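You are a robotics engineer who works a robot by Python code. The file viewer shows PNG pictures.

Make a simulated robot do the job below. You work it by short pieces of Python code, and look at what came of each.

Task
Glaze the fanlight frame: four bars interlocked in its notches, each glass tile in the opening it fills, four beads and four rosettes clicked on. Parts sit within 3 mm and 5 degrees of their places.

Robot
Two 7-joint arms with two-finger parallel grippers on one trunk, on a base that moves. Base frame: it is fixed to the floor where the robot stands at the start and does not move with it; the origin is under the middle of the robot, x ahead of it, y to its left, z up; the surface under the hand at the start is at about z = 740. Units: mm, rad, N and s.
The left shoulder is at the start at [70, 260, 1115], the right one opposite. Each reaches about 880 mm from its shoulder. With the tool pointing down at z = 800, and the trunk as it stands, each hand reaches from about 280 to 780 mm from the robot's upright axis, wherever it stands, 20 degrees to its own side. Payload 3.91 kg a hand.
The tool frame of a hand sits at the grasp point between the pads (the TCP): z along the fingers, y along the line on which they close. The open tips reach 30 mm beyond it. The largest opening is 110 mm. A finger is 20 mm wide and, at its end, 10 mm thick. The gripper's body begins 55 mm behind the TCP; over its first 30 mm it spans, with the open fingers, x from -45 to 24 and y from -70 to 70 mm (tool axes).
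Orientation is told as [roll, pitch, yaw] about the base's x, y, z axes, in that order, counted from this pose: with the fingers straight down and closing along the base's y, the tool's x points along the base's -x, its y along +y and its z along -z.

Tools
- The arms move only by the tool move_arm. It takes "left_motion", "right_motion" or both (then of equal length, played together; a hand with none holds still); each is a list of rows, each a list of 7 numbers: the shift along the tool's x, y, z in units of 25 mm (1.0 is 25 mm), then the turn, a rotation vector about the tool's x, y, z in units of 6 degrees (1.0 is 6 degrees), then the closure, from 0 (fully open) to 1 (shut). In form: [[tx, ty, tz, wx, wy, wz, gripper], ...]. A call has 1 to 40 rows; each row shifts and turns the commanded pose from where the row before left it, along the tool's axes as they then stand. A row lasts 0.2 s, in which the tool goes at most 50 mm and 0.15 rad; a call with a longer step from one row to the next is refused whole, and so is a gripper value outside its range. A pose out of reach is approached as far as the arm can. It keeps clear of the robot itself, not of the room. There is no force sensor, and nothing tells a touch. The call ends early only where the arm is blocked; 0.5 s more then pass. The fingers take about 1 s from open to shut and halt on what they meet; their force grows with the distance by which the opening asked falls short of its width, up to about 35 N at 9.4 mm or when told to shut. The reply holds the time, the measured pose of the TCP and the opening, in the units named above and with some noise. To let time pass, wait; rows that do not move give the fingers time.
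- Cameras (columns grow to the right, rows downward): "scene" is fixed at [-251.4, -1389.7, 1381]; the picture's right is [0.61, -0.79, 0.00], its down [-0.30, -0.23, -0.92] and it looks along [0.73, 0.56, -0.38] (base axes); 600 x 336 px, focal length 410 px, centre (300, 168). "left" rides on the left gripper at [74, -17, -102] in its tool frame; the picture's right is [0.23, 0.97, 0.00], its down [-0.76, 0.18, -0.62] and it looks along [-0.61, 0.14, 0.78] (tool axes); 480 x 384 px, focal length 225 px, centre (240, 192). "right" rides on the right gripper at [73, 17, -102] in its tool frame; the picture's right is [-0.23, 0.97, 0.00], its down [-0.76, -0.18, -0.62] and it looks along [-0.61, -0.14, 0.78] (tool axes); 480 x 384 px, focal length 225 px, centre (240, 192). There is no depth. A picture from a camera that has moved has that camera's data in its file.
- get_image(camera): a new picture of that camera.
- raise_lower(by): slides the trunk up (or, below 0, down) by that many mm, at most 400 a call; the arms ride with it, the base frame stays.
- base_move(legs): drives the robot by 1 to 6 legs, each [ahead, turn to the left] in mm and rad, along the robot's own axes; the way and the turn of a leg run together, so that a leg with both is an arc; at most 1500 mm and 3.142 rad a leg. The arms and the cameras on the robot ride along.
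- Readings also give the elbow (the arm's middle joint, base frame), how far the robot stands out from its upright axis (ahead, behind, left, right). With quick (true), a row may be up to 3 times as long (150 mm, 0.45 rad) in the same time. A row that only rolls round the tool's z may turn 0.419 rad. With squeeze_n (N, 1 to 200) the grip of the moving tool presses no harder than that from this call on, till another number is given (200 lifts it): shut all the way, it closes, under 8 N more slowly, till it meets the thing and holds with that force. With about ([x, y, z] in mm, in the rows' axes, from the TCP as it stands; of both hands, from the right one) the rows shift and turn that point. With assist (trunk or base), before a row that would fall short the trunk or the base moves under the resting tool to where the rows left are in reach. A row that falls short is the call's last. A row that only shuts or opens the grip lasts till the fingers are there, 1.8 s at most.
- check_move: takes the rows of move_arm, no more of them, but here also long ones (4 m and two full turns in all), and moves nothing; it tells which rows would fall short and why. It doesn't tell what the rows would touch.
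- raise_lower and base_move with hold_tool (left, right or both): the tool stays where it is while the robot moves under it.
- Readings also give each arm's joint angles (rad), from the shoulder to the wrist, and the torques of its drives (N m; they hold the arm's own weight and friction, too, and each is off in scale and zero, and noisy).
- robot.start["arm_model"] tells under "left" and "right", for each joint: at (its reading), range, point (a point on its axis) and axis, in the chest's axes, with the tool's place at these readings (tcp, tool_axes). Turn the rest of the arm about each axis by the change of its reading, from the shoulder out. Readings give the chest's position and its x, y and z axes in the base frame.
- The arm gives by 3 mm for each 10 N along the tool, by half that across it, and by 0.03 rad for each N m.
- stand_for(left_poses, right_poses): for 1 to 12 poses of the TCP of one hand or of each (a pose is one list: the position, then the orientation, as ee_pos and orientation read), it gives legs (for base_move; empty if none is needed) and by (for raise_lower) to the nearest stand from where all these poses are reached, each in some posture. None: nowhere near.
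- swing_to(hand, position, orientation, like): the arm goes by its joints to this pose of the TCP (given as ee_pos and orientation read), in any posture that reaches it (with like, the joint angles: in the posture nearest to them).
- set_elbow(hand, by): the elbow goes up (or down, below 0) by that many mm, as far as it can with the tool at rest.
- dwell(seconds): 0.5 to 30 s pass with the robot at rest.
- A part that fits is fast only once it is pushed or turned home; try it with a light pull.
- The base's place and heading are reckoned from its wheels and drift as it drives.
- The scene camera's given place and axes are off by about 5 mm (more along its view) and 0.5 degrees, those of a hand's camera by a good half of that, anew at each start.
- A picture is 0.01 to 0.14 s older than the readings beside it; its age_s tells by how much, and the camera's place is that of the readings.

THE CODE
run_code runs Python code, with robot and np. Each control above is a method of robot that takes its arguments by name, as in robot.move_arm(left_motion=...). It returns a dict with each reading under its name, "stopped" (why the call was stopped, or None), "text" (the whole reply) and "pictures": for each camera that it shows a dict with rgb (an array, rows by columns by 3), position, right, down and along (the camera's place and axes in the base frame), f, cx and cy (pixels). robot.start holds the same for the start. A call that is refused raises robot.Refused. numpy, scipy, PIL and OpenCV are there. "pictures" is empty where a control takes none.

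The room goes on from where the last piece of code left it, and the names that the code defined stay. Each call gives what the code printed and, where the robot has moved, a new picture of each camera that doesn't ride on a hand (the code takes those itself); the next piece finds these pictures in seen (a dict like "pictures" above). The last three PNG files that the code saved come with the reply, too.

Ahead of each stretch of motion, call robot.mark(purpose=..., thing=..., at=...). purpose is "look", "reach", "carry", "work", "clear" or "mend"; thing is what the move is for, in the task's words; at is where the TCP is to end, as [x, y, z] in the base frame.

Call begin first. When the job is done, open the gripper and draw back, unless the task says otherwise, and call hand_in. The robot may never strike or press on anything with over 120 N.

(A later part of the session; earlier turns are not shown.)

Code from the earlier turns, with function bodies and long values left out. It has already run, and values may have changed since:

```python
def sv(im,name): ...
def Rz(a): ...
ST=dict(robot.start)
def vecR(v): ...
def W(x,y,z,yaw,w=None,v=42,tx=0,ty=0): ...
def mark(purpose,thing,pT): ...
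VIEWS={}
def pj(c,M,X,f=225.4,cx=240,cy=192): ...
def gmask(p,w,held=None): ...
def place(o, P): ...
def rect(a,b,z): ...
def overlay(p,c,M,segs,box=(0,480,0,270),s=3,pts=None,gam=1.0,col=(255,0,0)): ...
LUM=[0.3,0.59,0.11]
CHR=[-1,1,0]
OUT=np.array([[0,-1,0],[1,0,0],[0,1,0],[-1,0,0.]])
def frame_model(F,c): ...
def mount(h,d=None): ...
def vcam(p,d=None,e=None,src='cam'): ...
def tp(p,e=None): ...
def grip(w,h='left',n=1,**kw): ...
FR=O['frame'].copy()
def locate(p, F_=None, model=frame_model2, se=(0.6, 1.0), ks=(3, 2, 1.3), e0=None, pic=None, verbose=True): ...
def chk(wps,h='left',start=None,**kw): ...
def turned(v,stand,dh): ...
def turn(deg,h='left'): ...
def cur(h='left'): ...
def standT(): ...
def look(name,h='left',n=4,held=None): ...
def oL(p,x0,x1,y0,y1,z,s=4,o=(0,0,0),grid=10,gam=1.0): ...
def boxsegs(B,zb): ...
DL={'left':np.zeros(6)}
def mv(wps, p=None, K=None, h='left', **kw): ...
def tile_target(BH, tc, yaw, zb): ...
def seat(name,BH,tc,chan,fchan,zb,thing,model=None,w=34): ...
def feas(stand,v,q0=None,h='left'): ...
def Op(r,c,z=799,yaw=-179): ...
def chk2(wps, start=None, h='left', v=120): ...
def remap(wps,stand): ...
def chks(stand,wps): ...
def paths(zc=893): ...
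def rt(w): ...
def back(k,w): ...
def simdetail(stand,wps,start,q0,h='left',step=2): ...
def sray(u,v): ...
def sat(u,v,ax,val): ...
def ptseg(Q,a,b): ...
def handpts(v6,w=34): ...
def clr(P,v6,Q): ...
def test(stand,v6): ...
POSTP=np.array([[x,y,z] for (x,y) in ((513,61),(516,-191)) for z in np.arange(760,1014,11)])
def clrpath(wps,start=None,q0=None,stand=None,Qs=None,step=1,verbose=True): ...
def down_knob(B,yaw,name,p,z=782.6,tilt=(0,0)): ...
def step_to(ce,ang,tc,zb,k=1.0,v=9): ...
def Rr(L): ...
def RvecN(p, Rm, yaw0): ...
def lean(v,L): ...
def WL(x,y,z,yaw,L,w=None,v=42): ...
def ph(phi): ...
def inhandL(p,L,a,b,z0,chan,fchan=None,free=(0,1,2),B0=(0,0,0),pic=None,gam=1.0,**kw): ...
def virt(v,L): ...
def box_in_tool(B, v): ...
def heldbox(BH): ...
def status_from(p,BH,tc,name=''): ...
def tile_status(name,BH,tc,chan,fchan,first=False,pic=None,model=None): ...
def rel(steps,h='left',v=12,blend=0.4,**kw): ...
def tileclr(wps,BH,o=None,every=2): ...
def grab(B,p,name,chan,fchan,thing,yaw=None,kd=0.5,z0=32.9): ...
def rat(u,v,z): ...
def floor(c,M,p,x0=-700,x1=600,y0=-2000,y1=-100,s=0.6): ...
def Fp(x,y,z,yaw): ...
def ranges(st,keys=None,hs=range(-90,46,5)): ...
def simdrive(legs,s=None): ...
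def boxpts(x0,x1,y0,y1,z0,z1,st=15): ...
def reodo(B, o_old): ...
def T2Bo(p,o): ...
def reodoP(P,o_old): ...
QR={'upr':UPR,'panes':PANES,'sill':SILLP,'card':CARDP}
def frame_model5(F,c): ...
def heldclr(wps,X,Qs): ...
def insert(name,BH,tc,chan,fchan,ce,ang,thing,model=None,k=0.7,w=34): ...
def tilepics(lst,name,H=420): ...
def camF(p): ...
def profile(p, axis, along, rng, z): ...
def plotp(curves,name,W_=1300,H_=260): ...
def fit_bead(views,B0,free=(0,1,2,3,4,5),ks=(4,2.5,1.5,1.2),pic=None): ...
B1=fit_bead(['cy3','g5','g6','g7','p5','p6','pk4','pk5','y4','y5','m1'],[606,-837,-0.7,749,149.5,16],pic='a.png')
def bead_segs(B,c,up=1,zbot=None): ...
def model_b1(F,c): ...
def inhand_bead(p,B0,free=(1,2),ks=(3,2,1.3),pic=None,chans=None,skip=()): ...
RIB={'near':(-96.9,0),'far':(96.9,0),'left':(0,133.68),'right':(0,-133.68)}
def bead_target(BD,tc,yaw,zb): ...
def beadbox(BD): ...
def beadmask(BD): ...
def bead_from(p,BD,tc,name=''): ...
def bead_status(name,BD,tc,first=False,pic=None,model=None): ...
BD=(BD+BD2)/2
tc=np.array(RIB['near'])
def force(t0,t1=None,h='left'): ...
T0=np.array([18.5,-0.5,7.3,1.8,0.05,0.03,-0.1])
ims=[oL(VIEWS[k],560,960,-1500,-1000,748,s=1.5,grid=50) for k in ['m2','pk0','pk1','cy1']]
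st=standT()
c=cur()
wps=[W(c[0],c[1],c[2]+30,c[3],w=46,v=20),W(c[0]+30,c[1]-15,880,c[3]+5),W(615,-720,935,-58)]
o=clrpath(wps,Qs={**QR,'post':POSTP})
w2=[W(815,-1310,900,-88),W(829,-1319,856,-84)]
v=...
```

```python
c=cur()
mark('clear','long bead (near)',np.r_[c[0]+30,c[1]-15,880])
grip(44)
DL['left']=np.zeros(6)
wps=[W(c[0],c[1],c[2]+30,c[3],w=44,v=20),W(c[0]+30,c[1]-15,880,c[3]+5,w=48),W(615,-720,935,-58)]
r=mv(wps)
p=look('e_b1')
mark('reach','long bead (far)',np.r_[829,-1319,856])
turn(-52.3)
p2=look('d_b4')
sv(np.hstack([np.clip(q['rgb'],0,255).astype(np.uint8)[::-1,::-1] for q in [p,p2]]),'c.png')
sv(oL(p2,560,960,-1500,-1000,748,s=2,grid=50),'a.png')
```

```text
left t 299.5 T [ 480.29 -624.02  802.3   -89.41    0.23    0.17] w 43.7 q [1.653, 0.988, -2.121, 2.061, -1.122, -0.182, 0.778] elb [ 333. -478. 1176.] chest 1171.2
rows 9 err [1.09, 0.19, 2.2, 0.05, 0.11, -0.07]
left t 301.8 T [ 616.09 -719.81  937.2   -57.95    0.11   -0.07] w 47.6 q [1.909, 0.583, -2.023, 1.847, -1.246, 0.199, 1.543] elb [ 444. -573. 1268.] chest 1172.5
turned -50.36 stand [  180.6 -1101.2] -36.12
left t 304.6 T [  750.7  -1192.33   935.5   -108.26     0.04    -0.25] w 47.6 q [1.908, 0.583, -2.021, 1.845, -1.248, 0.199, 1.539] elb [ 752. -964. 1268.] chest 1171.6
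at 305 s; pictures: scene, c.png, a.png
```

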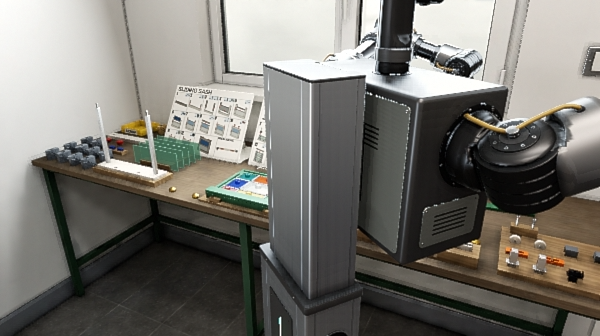

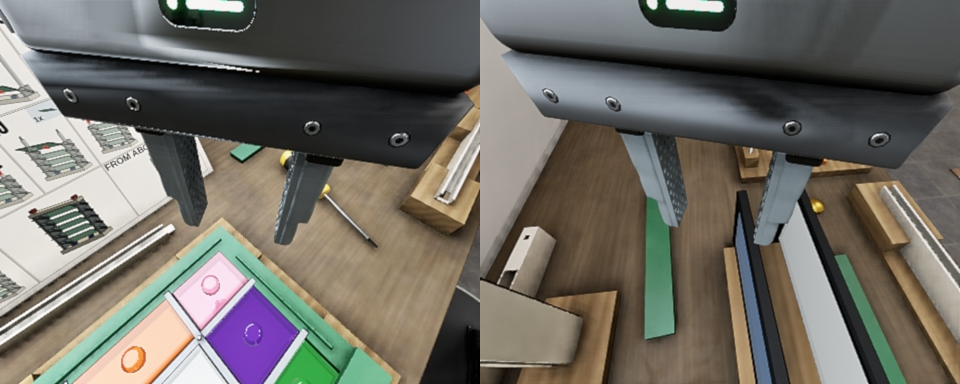

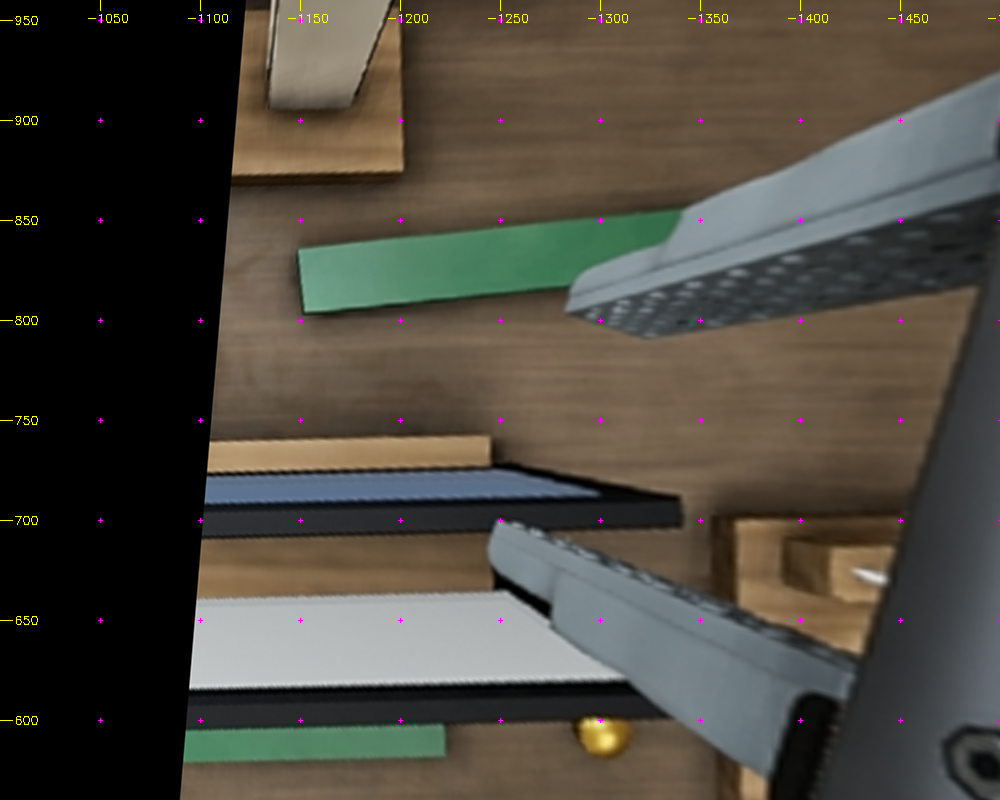

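```python
B4=fit_bead(['d_b4'],[834,-1300,-84.6,748.2,149.82,16.15],free=(0,1,2),ks=(6,4,2.5,1.5),pic='a.png')
print(OUT)
# check frame with near bead from the pre-turn view
p=VIEWS['e_b1']; locate(p,se=(3,3,0.9,1.2,1.2,4),ks=(4,2.5,1.5),model=frame_model5,pic='b.png')
sv(oL(p,-130,130,-170,20,776.8,s=4,o=FR[:3],grid=20),'c.png')
```

```text
bead [  835.34 -1299.41   -84.07   748.2    149.82    16.15]
    d_b4 [(35, 0.03, 0.11), None, (45, -0.02, 0.12), (11, -0.0, 0.07)]
[[ 0. -1.  0.]
 [ 1.  0.  0.]
 [ 0.  1.  0.]
 [-1.  0.  0.]]
locate e [ 0.34  0.03  0.13  0.12 -0.1   1.52] sd [0.21 0.21 0.23 1.15 1.15 0.89] n 378 med|r| 0.21
at 305 s; pictures: a.png, b.png, c.png
```

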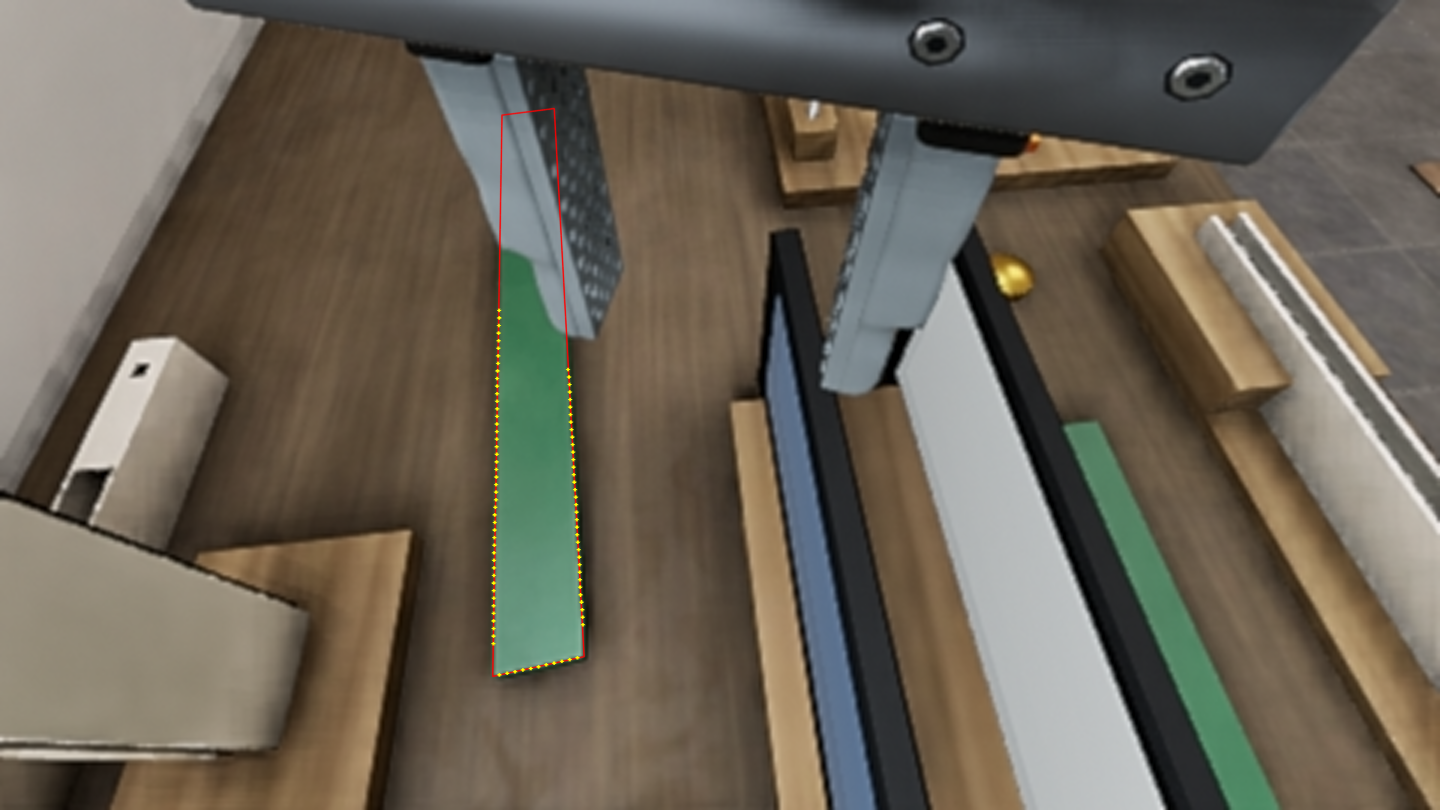

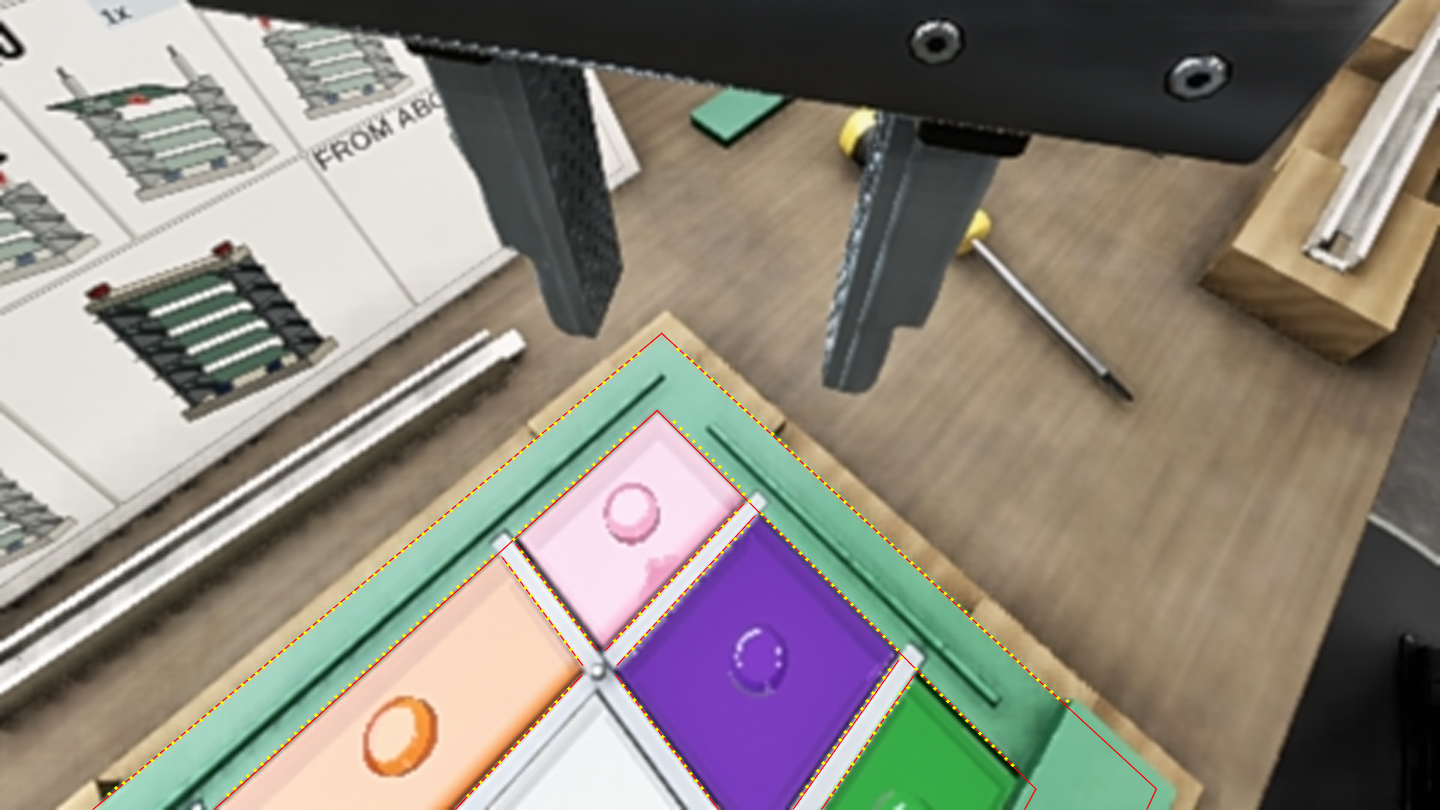

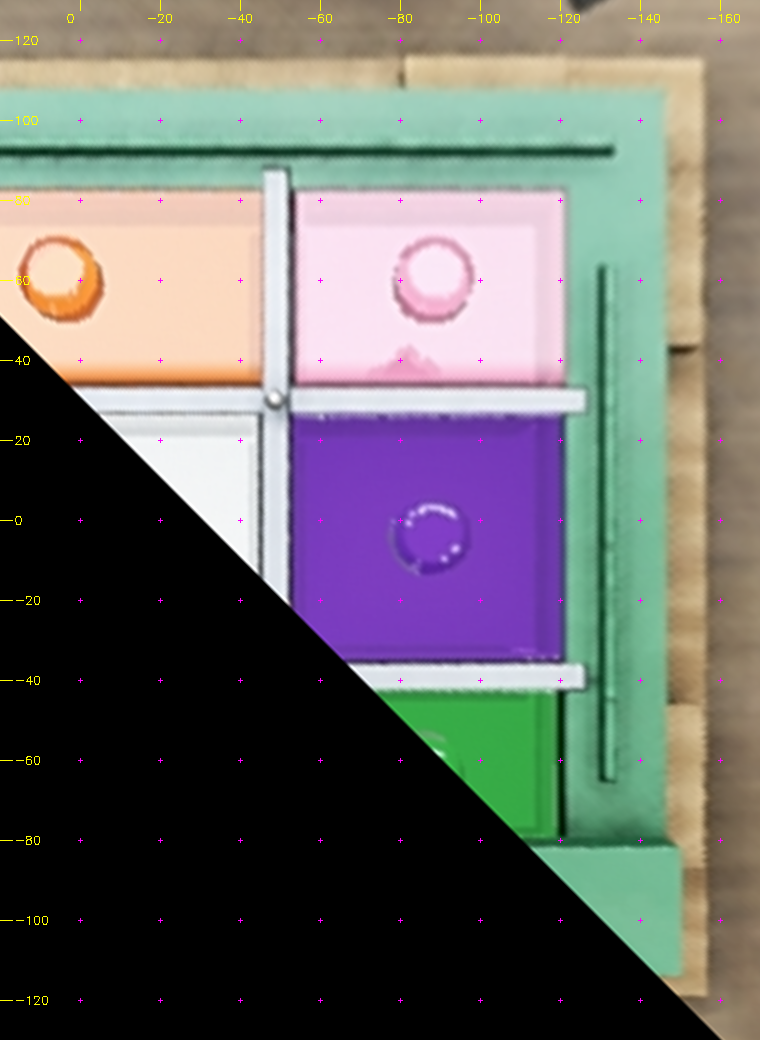

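```python
p=VIEWS['d_b4']; m=gmask(p,48); c,M=mount('left')
for z in (850,860,870,880,900):
    uv=pj(c,M,np.array([[-132.4,-16,z-748.2],[-132.4,16,z-748.2]]),p['f'],p['cx'],p['cy']); print(z,uv.round(1).tolist(),[m[int(v),int(u)] for u,v in uv])
print([ (u,int(np.argmax(m[:,u]!=m[0,u]))) for u in range(220,280,10)], m[0,240])
def bgrasp(B,off,z,w=None,v=42):
    a=np.deg2rad(B[2]); return W(B[0]+off*np.cos(a),B[1]+off*np.sin(a),z,B[2],w=w,v=v)
g=bgrasp(B4,17.45,872)
wps=[W(815,-1290,920,-92),g]
clrpath(wps,Qs=QR); print(chk(wps+[bgrasp(B4,17.45,771)]))
print(tp(VIEWS['d_b1']),tp(VIEWS['d_b1b']),tp(VIEWS['d_b1c']))
```

```text
850 [[203.1, 219.6], [228.3, 223.8]] [np.uint8(0), np.uint8(0)]
860 [[204.1, 214.0], [228.6, 218.2]] [np.uint8(0), np.uint8(0)]
870 [[205.1, 208.7], [228.9, 212.8]] [np.uint8(0), np.uint8(0)]
880 [[206.0, 203.7], [229.2, 207.8]] [np.uint8(0), np.uint8(0)]
900 [[207.6, 194.4], [229.7, 198.4]] [np.uint8(0), np.uint8(0)]
[(220, 226), (230, 228), (240, 229), (250, 230), (260, 232), (270, 159)] 0
bad [] maxq2 0.57 margin [0.99, 0.59, 0.38, 0.64, 0.31, 1.58, 1.39] wall 1355
   {'upr': [227, 173, 115, 80, 55], 'panes': [280, 246, 191, 117, 96], 'sill': [298, 202, 137, 131, 114], 'card': [303, 320, 379, 361, 300]} end q [1.72, 0.19, -2.19, 1.01, -1.13, 0.43, 1.6] P [[721, -1114, 1210], [805, -1319, 1133], [837, -1317, 1062]]
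(9, 'every row is in reach')
[ 625.04 -835.29  800.47   -1.19   -0.07    0.1 ] [ 623.87 -833.03  773.26   -0.78   -0.01    0.13] [ 623.86 -833.12  770.98   -0.82   -0.1     0.09]
at 305 s; pictures: scene
```

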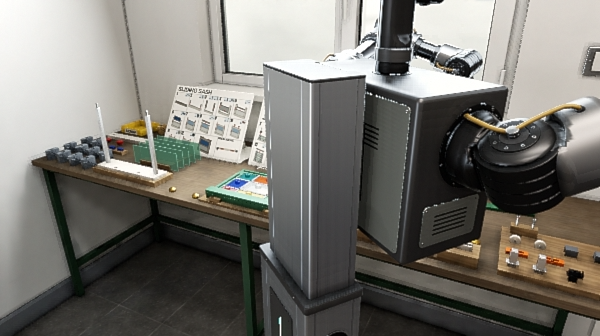

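```python
mark('reach','long bead (far)',bgrasp(B4,17.45,771)['v6'])
r=mv([W(818,-1295,915,-91),bgrasp(B4,17.45,857)],extra=1)
p=look('d_b4b')
B4b=fit_bead(['d_b4b'],B4,free=(0,1,2),ks=(4,2.5,1.5),pic='a.png')
B4c=fit_bead(['d_b4','d_b4b'],B4,free=(0,1,2,4),ks=(2.5,1.5))
```

```text
rows 8 err [0.51, -0.6, 4.5, -0.12, 0.14, 0.36]
left t 306.3 T [  837.65 -1317.36   861.5    -84.19     0.14     0.36] w 47.6 q [1.656, 0.176, -2.091, 0.909, -1.211, 0.377, 1.508] elb [  717. -1117.  1188.] chest 1171.1
bead [  834.21 -1301.32   -84.1    748.2    149.82    16.15]
    d_b4b [(83, 0.22, 0.09), (9, -0.02, 0.04), (86, 0.21, 0.05), None]
bead [  834.39 -1300.4    -84.45   748.2    150.72    16.15]
    d_b4 [(35, -0.35, 0.22), None, (45, 0.48, 0.17), (11, 0.04, 0.11)]
    d_b4b [(83, 0.38, 0.45), (9, 0.01, 0.05), (87, -0.11, 0.41), None]
at 306 s; pictures: scene, a.png
```

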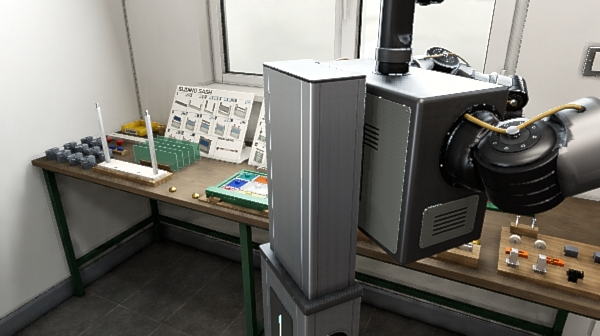

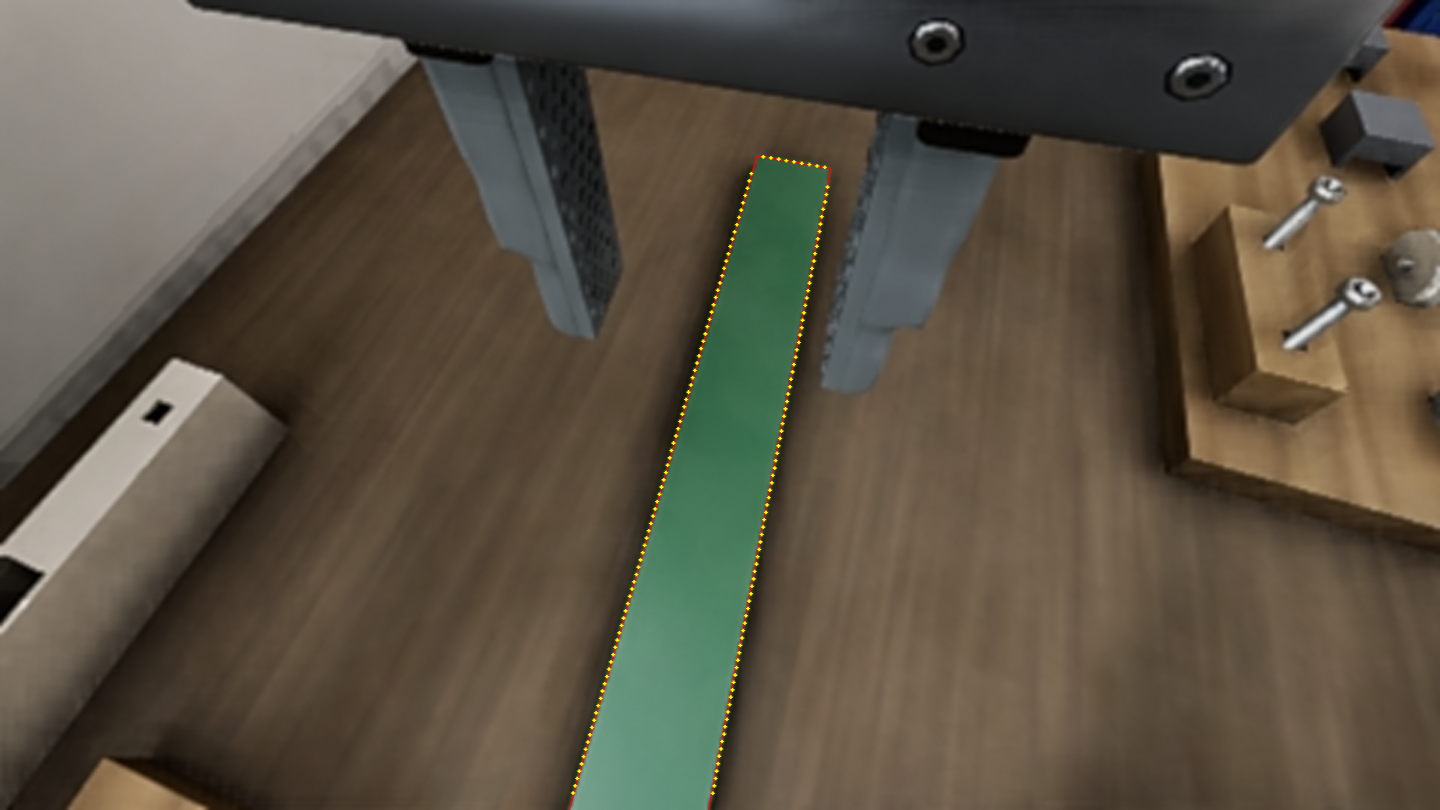

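```python
B4z=fit_bead(['d_b4b'],B4b,free=(0,1,2,3),ks=(2,1.5,1.2))
B4y=fit_bead(['d_b4'],B4,free=(0,1,2,3),ks=(2,1.5,1.2))
print(tp(VIEWS['d_b4b']),cur())
# how the first bead's pictures behaved
for k in ['d_b1','d_b1b','d_b1c']:
    print(k); 
    try: fit_bead([k],B1,free=(0,1,2,3),ks=(2,1.5,1.2))
    except Exception as e: print(e)
print(B1)
```

```text
bead [  833.78 -1298.9    -84.08   750.71   149.82    16.15]
    d_b4b [(83, 0.01, 0.08), (9, -0.01, 0.04), (87, 0.0, 0.05), None]
bead [  835.23 -1299.35   -84.08   748.69   149.82    16.15]
    d_b4 [(35, 0.0, 0.11), None, (45, -0.03, 0.12), (11, -0.0, 0.07)]
[  837.8  -1316.7    862.29   -84.11     0.12     0.38] [  837.65 -1317.36   861.5    -84.19     0.14     0.36]
d_b1
bead [ 607.31 -834.46   -0.86  749.08  149.82   16.15]
    d_b1 [(89, 0.0, 0.12), None, (94, -0.03, 0.12), None]
d_b1b
bead [ 607.31 -834.42   -0.79  748.81  149.82   16.15]
    d_b1b [(89, 0.01, 0.11), None, (94, 0.02, 0.13), None]
d_b1c
bead [ 607.31 -834.42   -0.87  748.21  149.82   16.15]
    d_b1c [None, None, None, None]
[ 607.31 -834.42   -0.87  748.21  149.82   16.15]
at 306 s; pictures: none, as the robot has not moved
```

```python
B4=np.array([833.9,-1299.5,-84.09,748.2,149.82,16.15])
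p=VIEWS['d_b4b']; p['e']=np.array([0,0,-1.8,0,0,0.]); print(DL)
g=bgrasp(B4,17.45,772.5,v=30)
r=mv([bgrasp(B4,17.45,800),g],p=p,extra=1)
p=look('d_b4c')
Bx=fit_bead(['d_b4c'],B4,free=(0,1,2,3),ks=(4,2.5,1.5,1.2),pic='a.png'); print(tp(p))
```

```text
{'left': array([-0.36,  0.42, -3.15,  0.08, -0.1 , -0.25])}
rows 6 err [-1.66, 0.75, 2.2, -0.1, 0.19, -0.15]
left t 307.8 T [  834.04 -1316.11   774.7    -84.19     0.19    -0.15] w 47.6 q [1.504, 0.126, -2.161, 0.789, -1.079, 0.353, 1.503] elb [  711. -1132.  1130.] chest 1171.6
bead [  833.44 -1299.55   -84.17   748.87   149.82    16.15]
    d_b4c [(89, 0.01, 0.12), None, (95, -0.02, 0.12), None]
[  834.84 -1316.02   775.24   -84.14     0.23    -0.14]
at 308 s; pictures: scene, a.png
```

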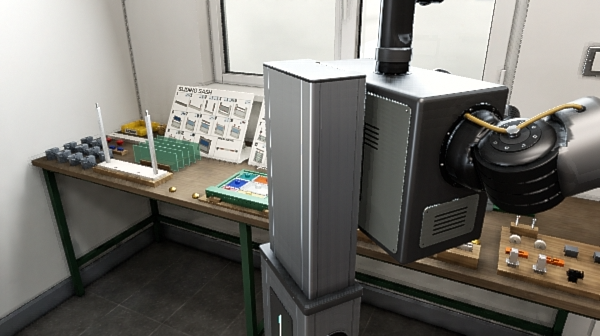

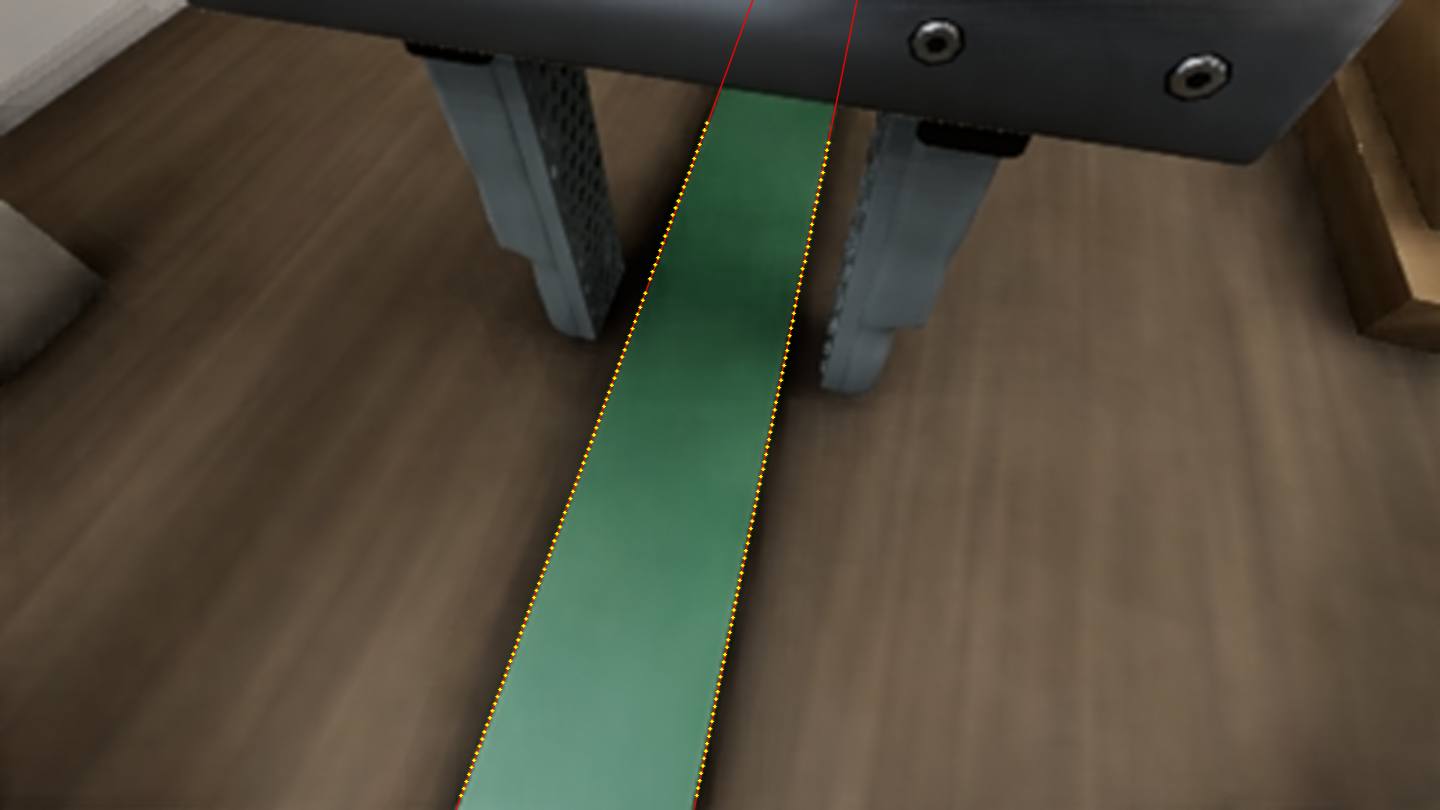

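```python
rel([(0.3,-0.3,-4.3)],v=6)
grip(0)
p=look('d_b4d'); print(tp(p))
Bx=fit_bead(['d_b4d'],Bx,free=(0,1,2,3),ks=(3,2,1.2),pic='a.png')
ims=[oL(VIEWS[k],660,760,-1400,-1320,738.1,s=5,grid=10,gam=0.7) for k in ['d_b4b','d_b4c','d_b4d']]
sv(np.hstack(ims),'b.png')
ims=[oL(VIEWS[k],930,1010,-1380,-1300,738.1,s=5,grid=10,gam=0.7) for k in ['d_b4','d_b4b','d_b4d']]
sv(np.hstack(ims),'c.png')
```

```text
rows 2 err [1.59, -1.27, 0.6, 0.0, 0.19, -0.15]
left t 308.6 T [  835.93 -1317.68   771.     -84.19     0.19    -0.15] w 47.6 q [1.494, 0.112, -2.171, 0.756, -1.073, 0.367, 1.494] elb [  703. -1138.  1126.] chest 1171.6
left t 309.3 T [  835.73 -1317.22   770.6    -84.19     0.19    -0.15] w 31.4 q [1.492, 0.112, -2.169, 0.759, -1.073, 0.365, 1.494] elb [  706. -1133.  1125.] chest 1174.4
[  835.95 -1317.64   771.05   -84.17     0.21    -0.16]
bead [  834.44 -1299.44   -84.06   748.87   149.82    16.15]
    d_b4d [(52, 0.01, 0.08), None, (71, 0.01, 0.07), None]
at 309 s; pictures: scene, a.png, b.png, c.png
```

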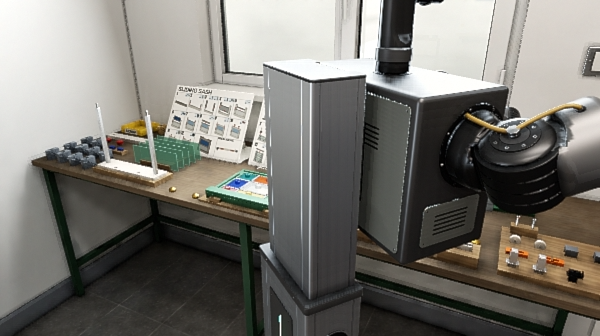

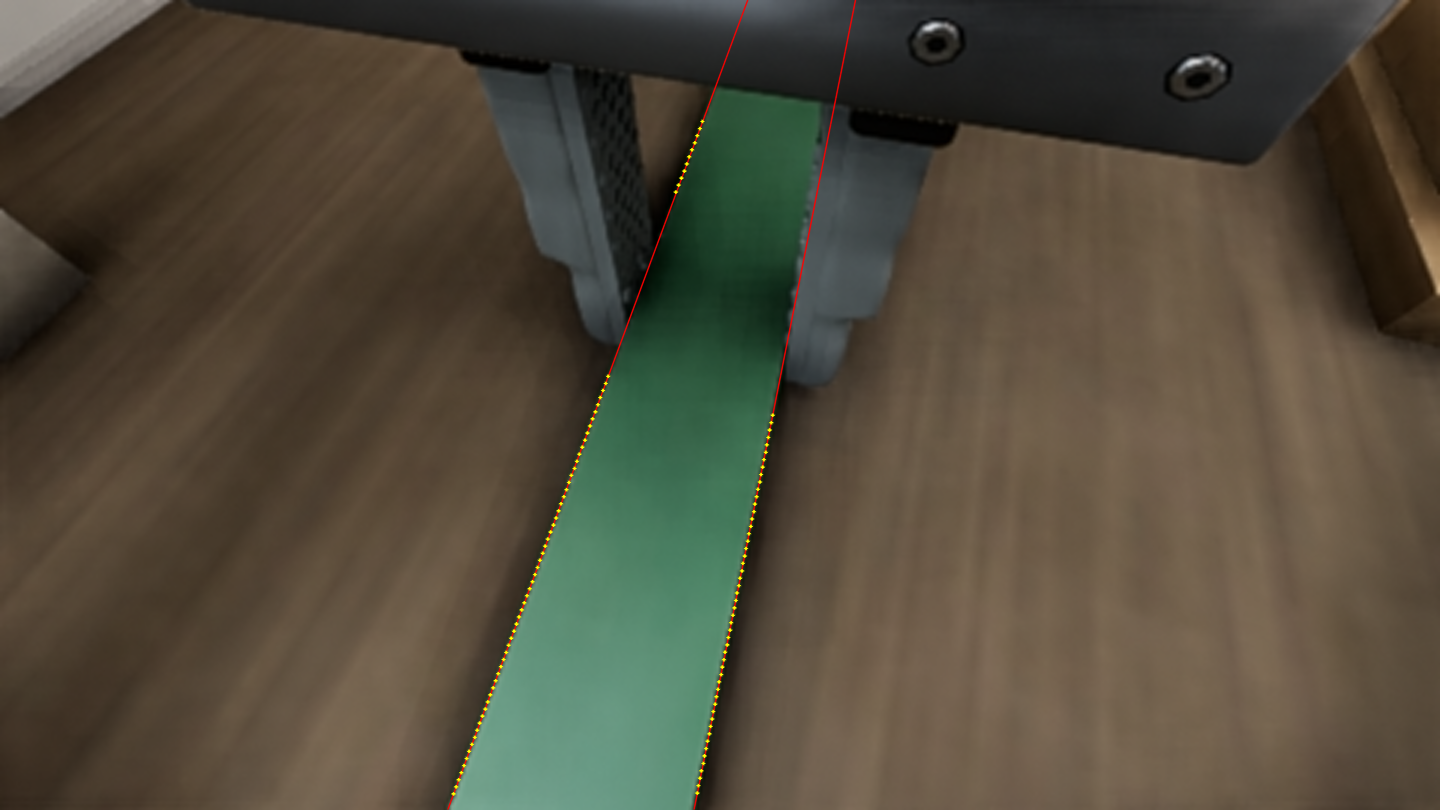

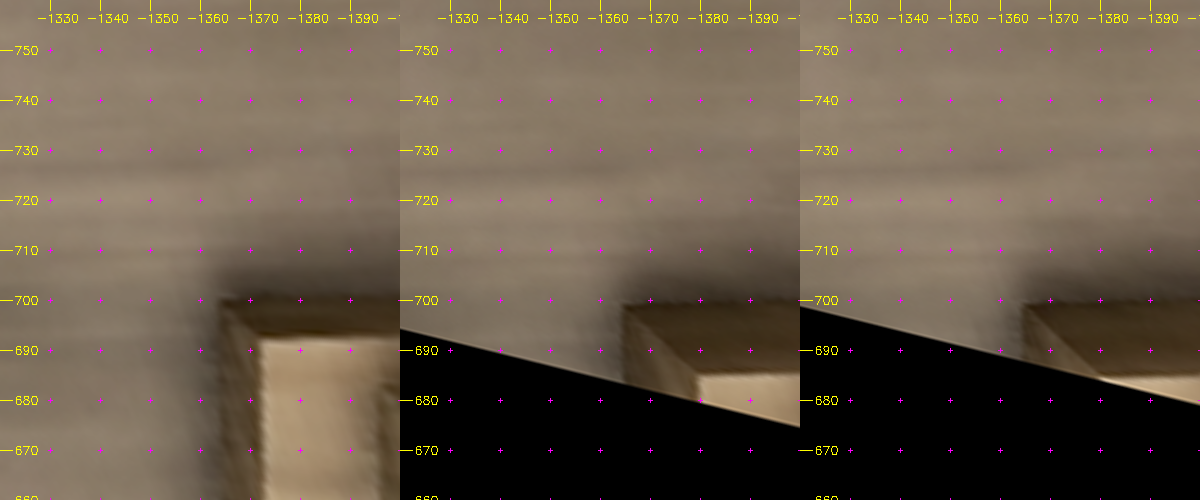

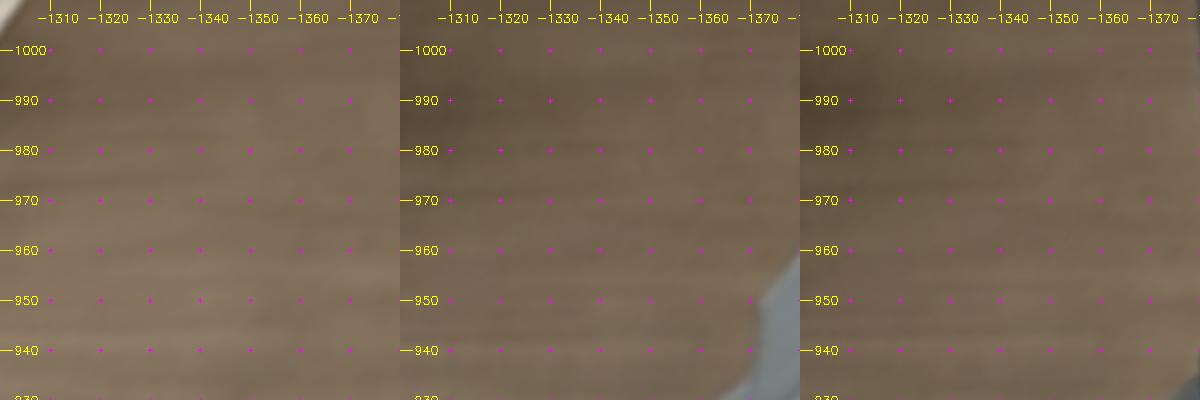

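```python
p=VIEWS['d_b4d']
BD=inhand_bead(p,[18.0,0.15,0,22.5,149.82,16.15],free=(1,2),pic='a.png')
c=cur(); st=standT()
wps=[W(c[0],c[1],c[2]+25,c[3],v=18),W(c[0]-10,c[1]+5,880,c[3]-2),W(772,-1215,928,-108)]
X=np.array([[x,y,32.6] for x in np.linspace(-132,168,11) for y in (-16,16)])
o=clrpath(wps,Qs=QR); heldclr(wps,X,QR)
for dh in (0,10,20,30,40):
    v,s2=turned(wps[-1]['v6'],st,dh); ok,q,P=test((st[0],st[1],np.rad2deg(s2[2]),st[3]),v)
    print(dh,v[:4].round(),{k:(int(clr(P,v,Q).min()),int(np.linalg.norm((v[:3]+X@vecR(v).T)[:,None]-Q[None],axis=2).min())) for k,Q in QR.items()})
tc=np.array(RIB['far']); tg=bead_target(BD,tc,-90,790); print(tg)
for hd in (-2,2,6,10):
    v6=np.r_[bead_target(BD,tc,-90,767),0,0]; ok,q,P=test((st[0],st[1],hd,st[3]),v6); print(hd,ok,q.round(2),{k:clr(P,v6,Q).round().tolist() for k,Q in QR.items() if k in('card',)})
```

```text
in hand [ 18.     0.32  -0.16  22.5  149.82  16.15] [(53, -0.03, 0.08), None, (71, -0.02, 0.08), None]
bad [] maxq2 0.51 margin [1.03, 0.53, 0.41, 0.73, 0.33, 1.65, 1.4] wall 1378
   {'upr': [171, 110, 88, 74, 57], 'panes': [205, 158, 111, 79, 55], 'sill': [266, 156, 125, 132, 125], 'card': [309, 326, 387, 373, 311]} end q [1.93, 0.51, -2.15, 1.72, -1.13, 0.25, 1.49] P [[749, -993, 1281], [753, -1210, 1193], [772, -1215, 1118]]
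{'upr': 47, 'panes': 43, 'sill': 181, 'card': 229}
0 [  772. -1215.   928.  -108.] {'upr': (58, 47), 'panes': (122, 44), 'sill': (178, 181), 'card': (308, 229)}
10 [  783. -1111.   928.   -98.] {'upr': (47, 77), 'panes': (125, 45), 'sill': (169, 197), 'card': (216, 127)}
20 [  775. -1006.   928.   -88.] {'upr': (56, 90), 'panes': (123, 51), 'sill': (178, 222), 'card': (161, 83)}
30 [ 750. -904.  928.  -78.] {'upr': (133, 95), 'panes': (141, 50), 'sill': (197, 225), 'card': (122, 111)}
40 [ 707. -808.  928.  -68.] {'upr': (244, 167), 'panes': (196, 93), 'sill': (235, 246), 'card': (136, 121)}
[ 672.86 -624.04  822.6   -89.38]
-2 True [ 1.53  1.07 -1.92  1.59 -1.19 -0.03  0.57] {'card': [416.0, 219.0, 179.0, 134.0, 112.0]}
2 True [ 1.56  0.95 -1.97  1.53 -1.16  0.01  0.56] {'card': [420.0, 220.0, 179.0, 134.0, 112.0]}
6 True [ 1.57  0.82 -2.    1.46 -1.14  0.05  0.55] {'card': [424.0, 221.0, 179.0, 134.0, 112.0]}
10 True [ 1.58  0.7  -2.02  1.38 -1.13  0.09  0.53] {'card': [428.0, 222.0, 179.0, 134.0, 112.0]}
at 309 s; pictures: a.png
```

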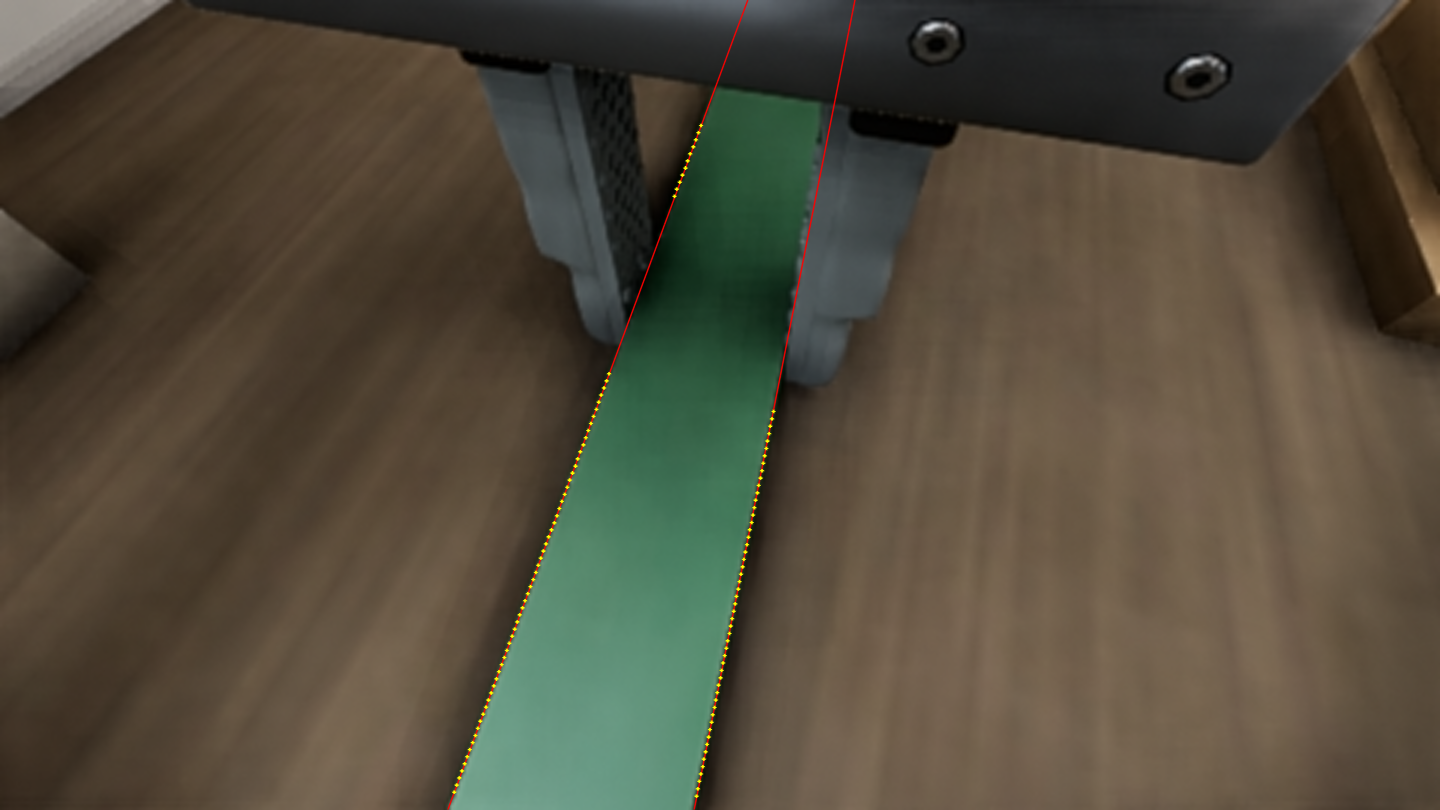

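```python
c=cur()
mark('carry','long bead (far)',bead_target(BD,tc,-90,767))
wps=[W(c[0],c[1],c[2]+25,c[3],v=18),W(c[0]-10,c[1]+5,885,c[3]-2),W(762,-1215,932,-108)]
r=mv(wps)
p=look('d_b4e',held=beadmask(BD))
Bh=inhand_bead(p,BD,free=(1,2,3),pic='a.png')
if ST['left_width']>30 and abs(Bh[3]-22.2)<1.5:
    turn(35.3)
    p=look('d_b4f',held=beadmask(BD))
    sv(np.clip(p['rgb'],0,255).astype(np.uint8)[::-1,::-1].copy(),'b.png')
```

```text
rows 9 err [-1.23, -2.14, 0.1, 0.03, 0.29, 0.15]
left t 311.6 T [  760.77 -1217.14   932.1   -107.97     0.29     0.15] w 31.4 q [1.888, 0.522, -2.021, 1.74, -1.244, 0.225, 1.504] elb [ 751. -986. 1264.] chest 1170.2
in hand [ 18.     0.19  -0.    22.54 149.82  16.15] [(52, 0.0, 0.14), None, (71, 0.0, 0.08), None]
turned 35.29 stand [  180.5 -1098.2] -0.71
left t 313.8 T [ 721.01 -859.87  931.4   -72.56    0.15    0.29] w 31.4 q [1.887, 0.522, -2.021, 1.738, -1.246, 0.225, 1.504] elb [ 586. -679. 1267.] chest 1170.4
at 314 s; pictures: scene, a.png, b.png
```

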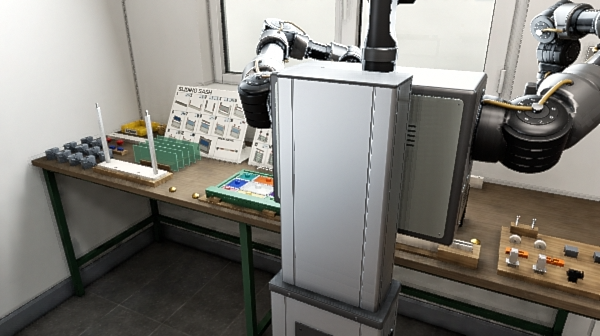

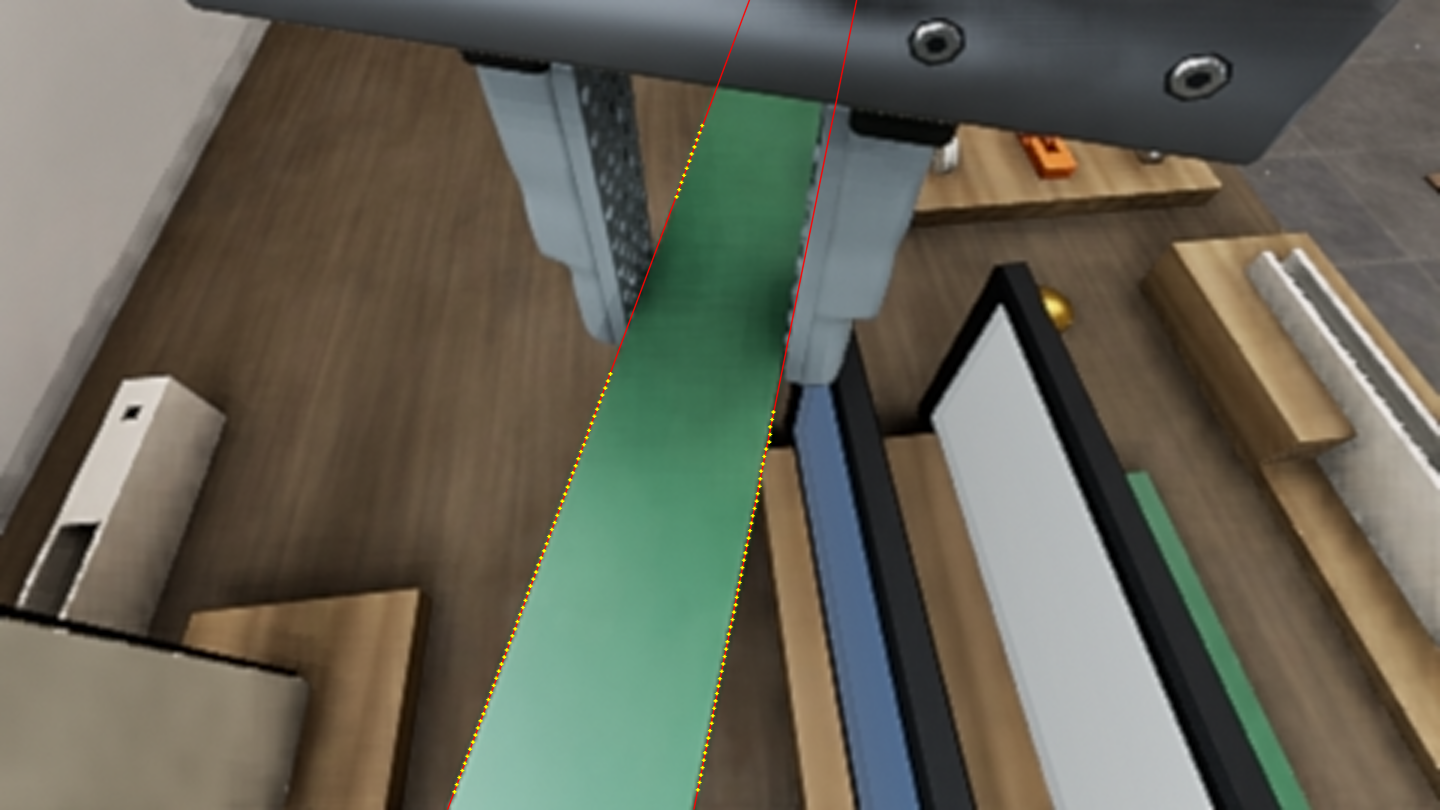

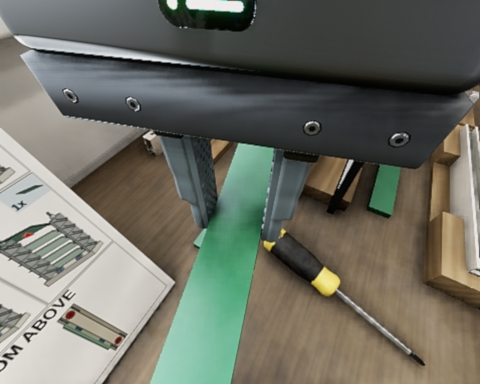

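```python
BD=Bh.copy(); BD[3]=22.5
BEADS={'near':(-97.0,0,16.15,149.8)}   # centre x,y, half x, half y in frame axes
ZB=776.8
def occl(c,Pw,F,skip=None,m=0.8):
    Rm=Rz(np.deg2rad(F[2])); o=np.array([F[0],F[1],0]); cl=(c-o)@Rm; P=(Pw-o)@Rm; hid=np.zeros(len(P),bool)
    for k,(x,y,a,b) in BEADS.items():
        if k==skip: continue
        lo=np.array([x-a-m,y-b-m,760]); hi=np.array([x+a+m,y+b+m,ZB+0.3]); d=cl-P
        d=np.where(np.abs(d)<1e-9,1e-9,d); t1=(lo-P)/d; t2=(hi-P)/d
        tn=np.minimum(t1,t2).max(1); tf=np.maximum(t1,t2).min(1); hid|=(tf>np.maximum(tn,0))
    return hid
def trim(S,F,c):
    out=[]
    for s in S:
        if s[3] is None: continue
        X=np.linspace(s[0],s[1],60); h=occl(c,X,F)
        if h.all(): continue
        i=np.flatnonzero(~h); runs=np.split(i,np.flatnonzero(np.diff(i)>1)+1); r=max(runs,key=len)
        if np.linalg.norm(X[r[-1]]-X[r[0]])>8: out.append((X[r[0]],X[r[-1]])+tuple(s[2:]))
    return out
def placed_segs(F,c):
    S=[]; Rm=Rz(np.deg2rad(F[2]))
    for k,(x,y,a,b) in BEADS.items():
        for (p1,p2),n in zip(rect(a,b,ZB),OUT):
            long_=np.linalg.norm(np.subtract(p2,p1))>60
            if not long_: continue
            p1,p2,n=place(F[:3],np.add(p1,[x,y,0])),place(F[:3],np.add(p2,[x,y,0])),Rm@n; vis=(c-p1)@n/abs(c[2]-ZB)
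            ch=LUM if vis>0.2 else (CHR if vis<0.0 else None)
            if ch is not None: S.append((p1,p2,n,ch))
    return S
def frame_model6(F,c): return trim(frame_model5(F,c),F,c)
def frame_model7(F,c): return trim(frame_model(F,c),F,c)+placed_segs(F,c)
def frame_model8(F,c): return frame_model6(F,c)+placed_segs(F,c)
tg=bead_target(BD,tc,-90,796); print(tg)
wps=[W(690,-720,905,-82),W(tg[0],tg[1]-8,850,tg[3]),W(*tg,v=25)]
clrpath(wps,Qs=QR); heldclr(wps,X,{**QR,'post':POSTP})
r=mv(wps,extra=1)
p=look('d_b4g',held=beadmask(BD))
c,M=vcam(p,None,None,'avg'); sv(overlay(p,c,M,[s[:2] for s in frame_model8(FR,c)]),'a.png')
```

```text
[ 673.05 -624.04  828.6   -89.23]
bad [] maxq2 1.04 margin [1.01, 0.9, 0.4, 0.7, 0.24, 1.75, 1.46] wall 915
   {'upr': [501, 294, 241, 211, 189], 'panes': [444, 326, 261, 185, 166], 'sill': [453, 306, 267, 248, 223], 'card': [392, 235, 194, 149, 127]} end q [1.66, 1.04, -2.0, 1.63, -1.22, 0.02, 0.61] P [[474, -530, 1176], [672, -625, 1096], [673, -624, 1019]]
{'upr': 129, 'panes': 55, 'sill': 241, 'card': 115, 'post': 299}
rows 10 err [-3.15, -0.75, -0.2, -0.07, 0.17, 0.17]
left t 315.9 T [ 669.9  -624.79  828.4   -89.29    0.17    0.17] w 31.4 q [1.763, 1.005, -2.183, 1.656, -1.119, 0.063, 0.656] elb [ 480. -534. 1195.] chest 1170.9
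at 316 s; pictures: scene, a.png
```

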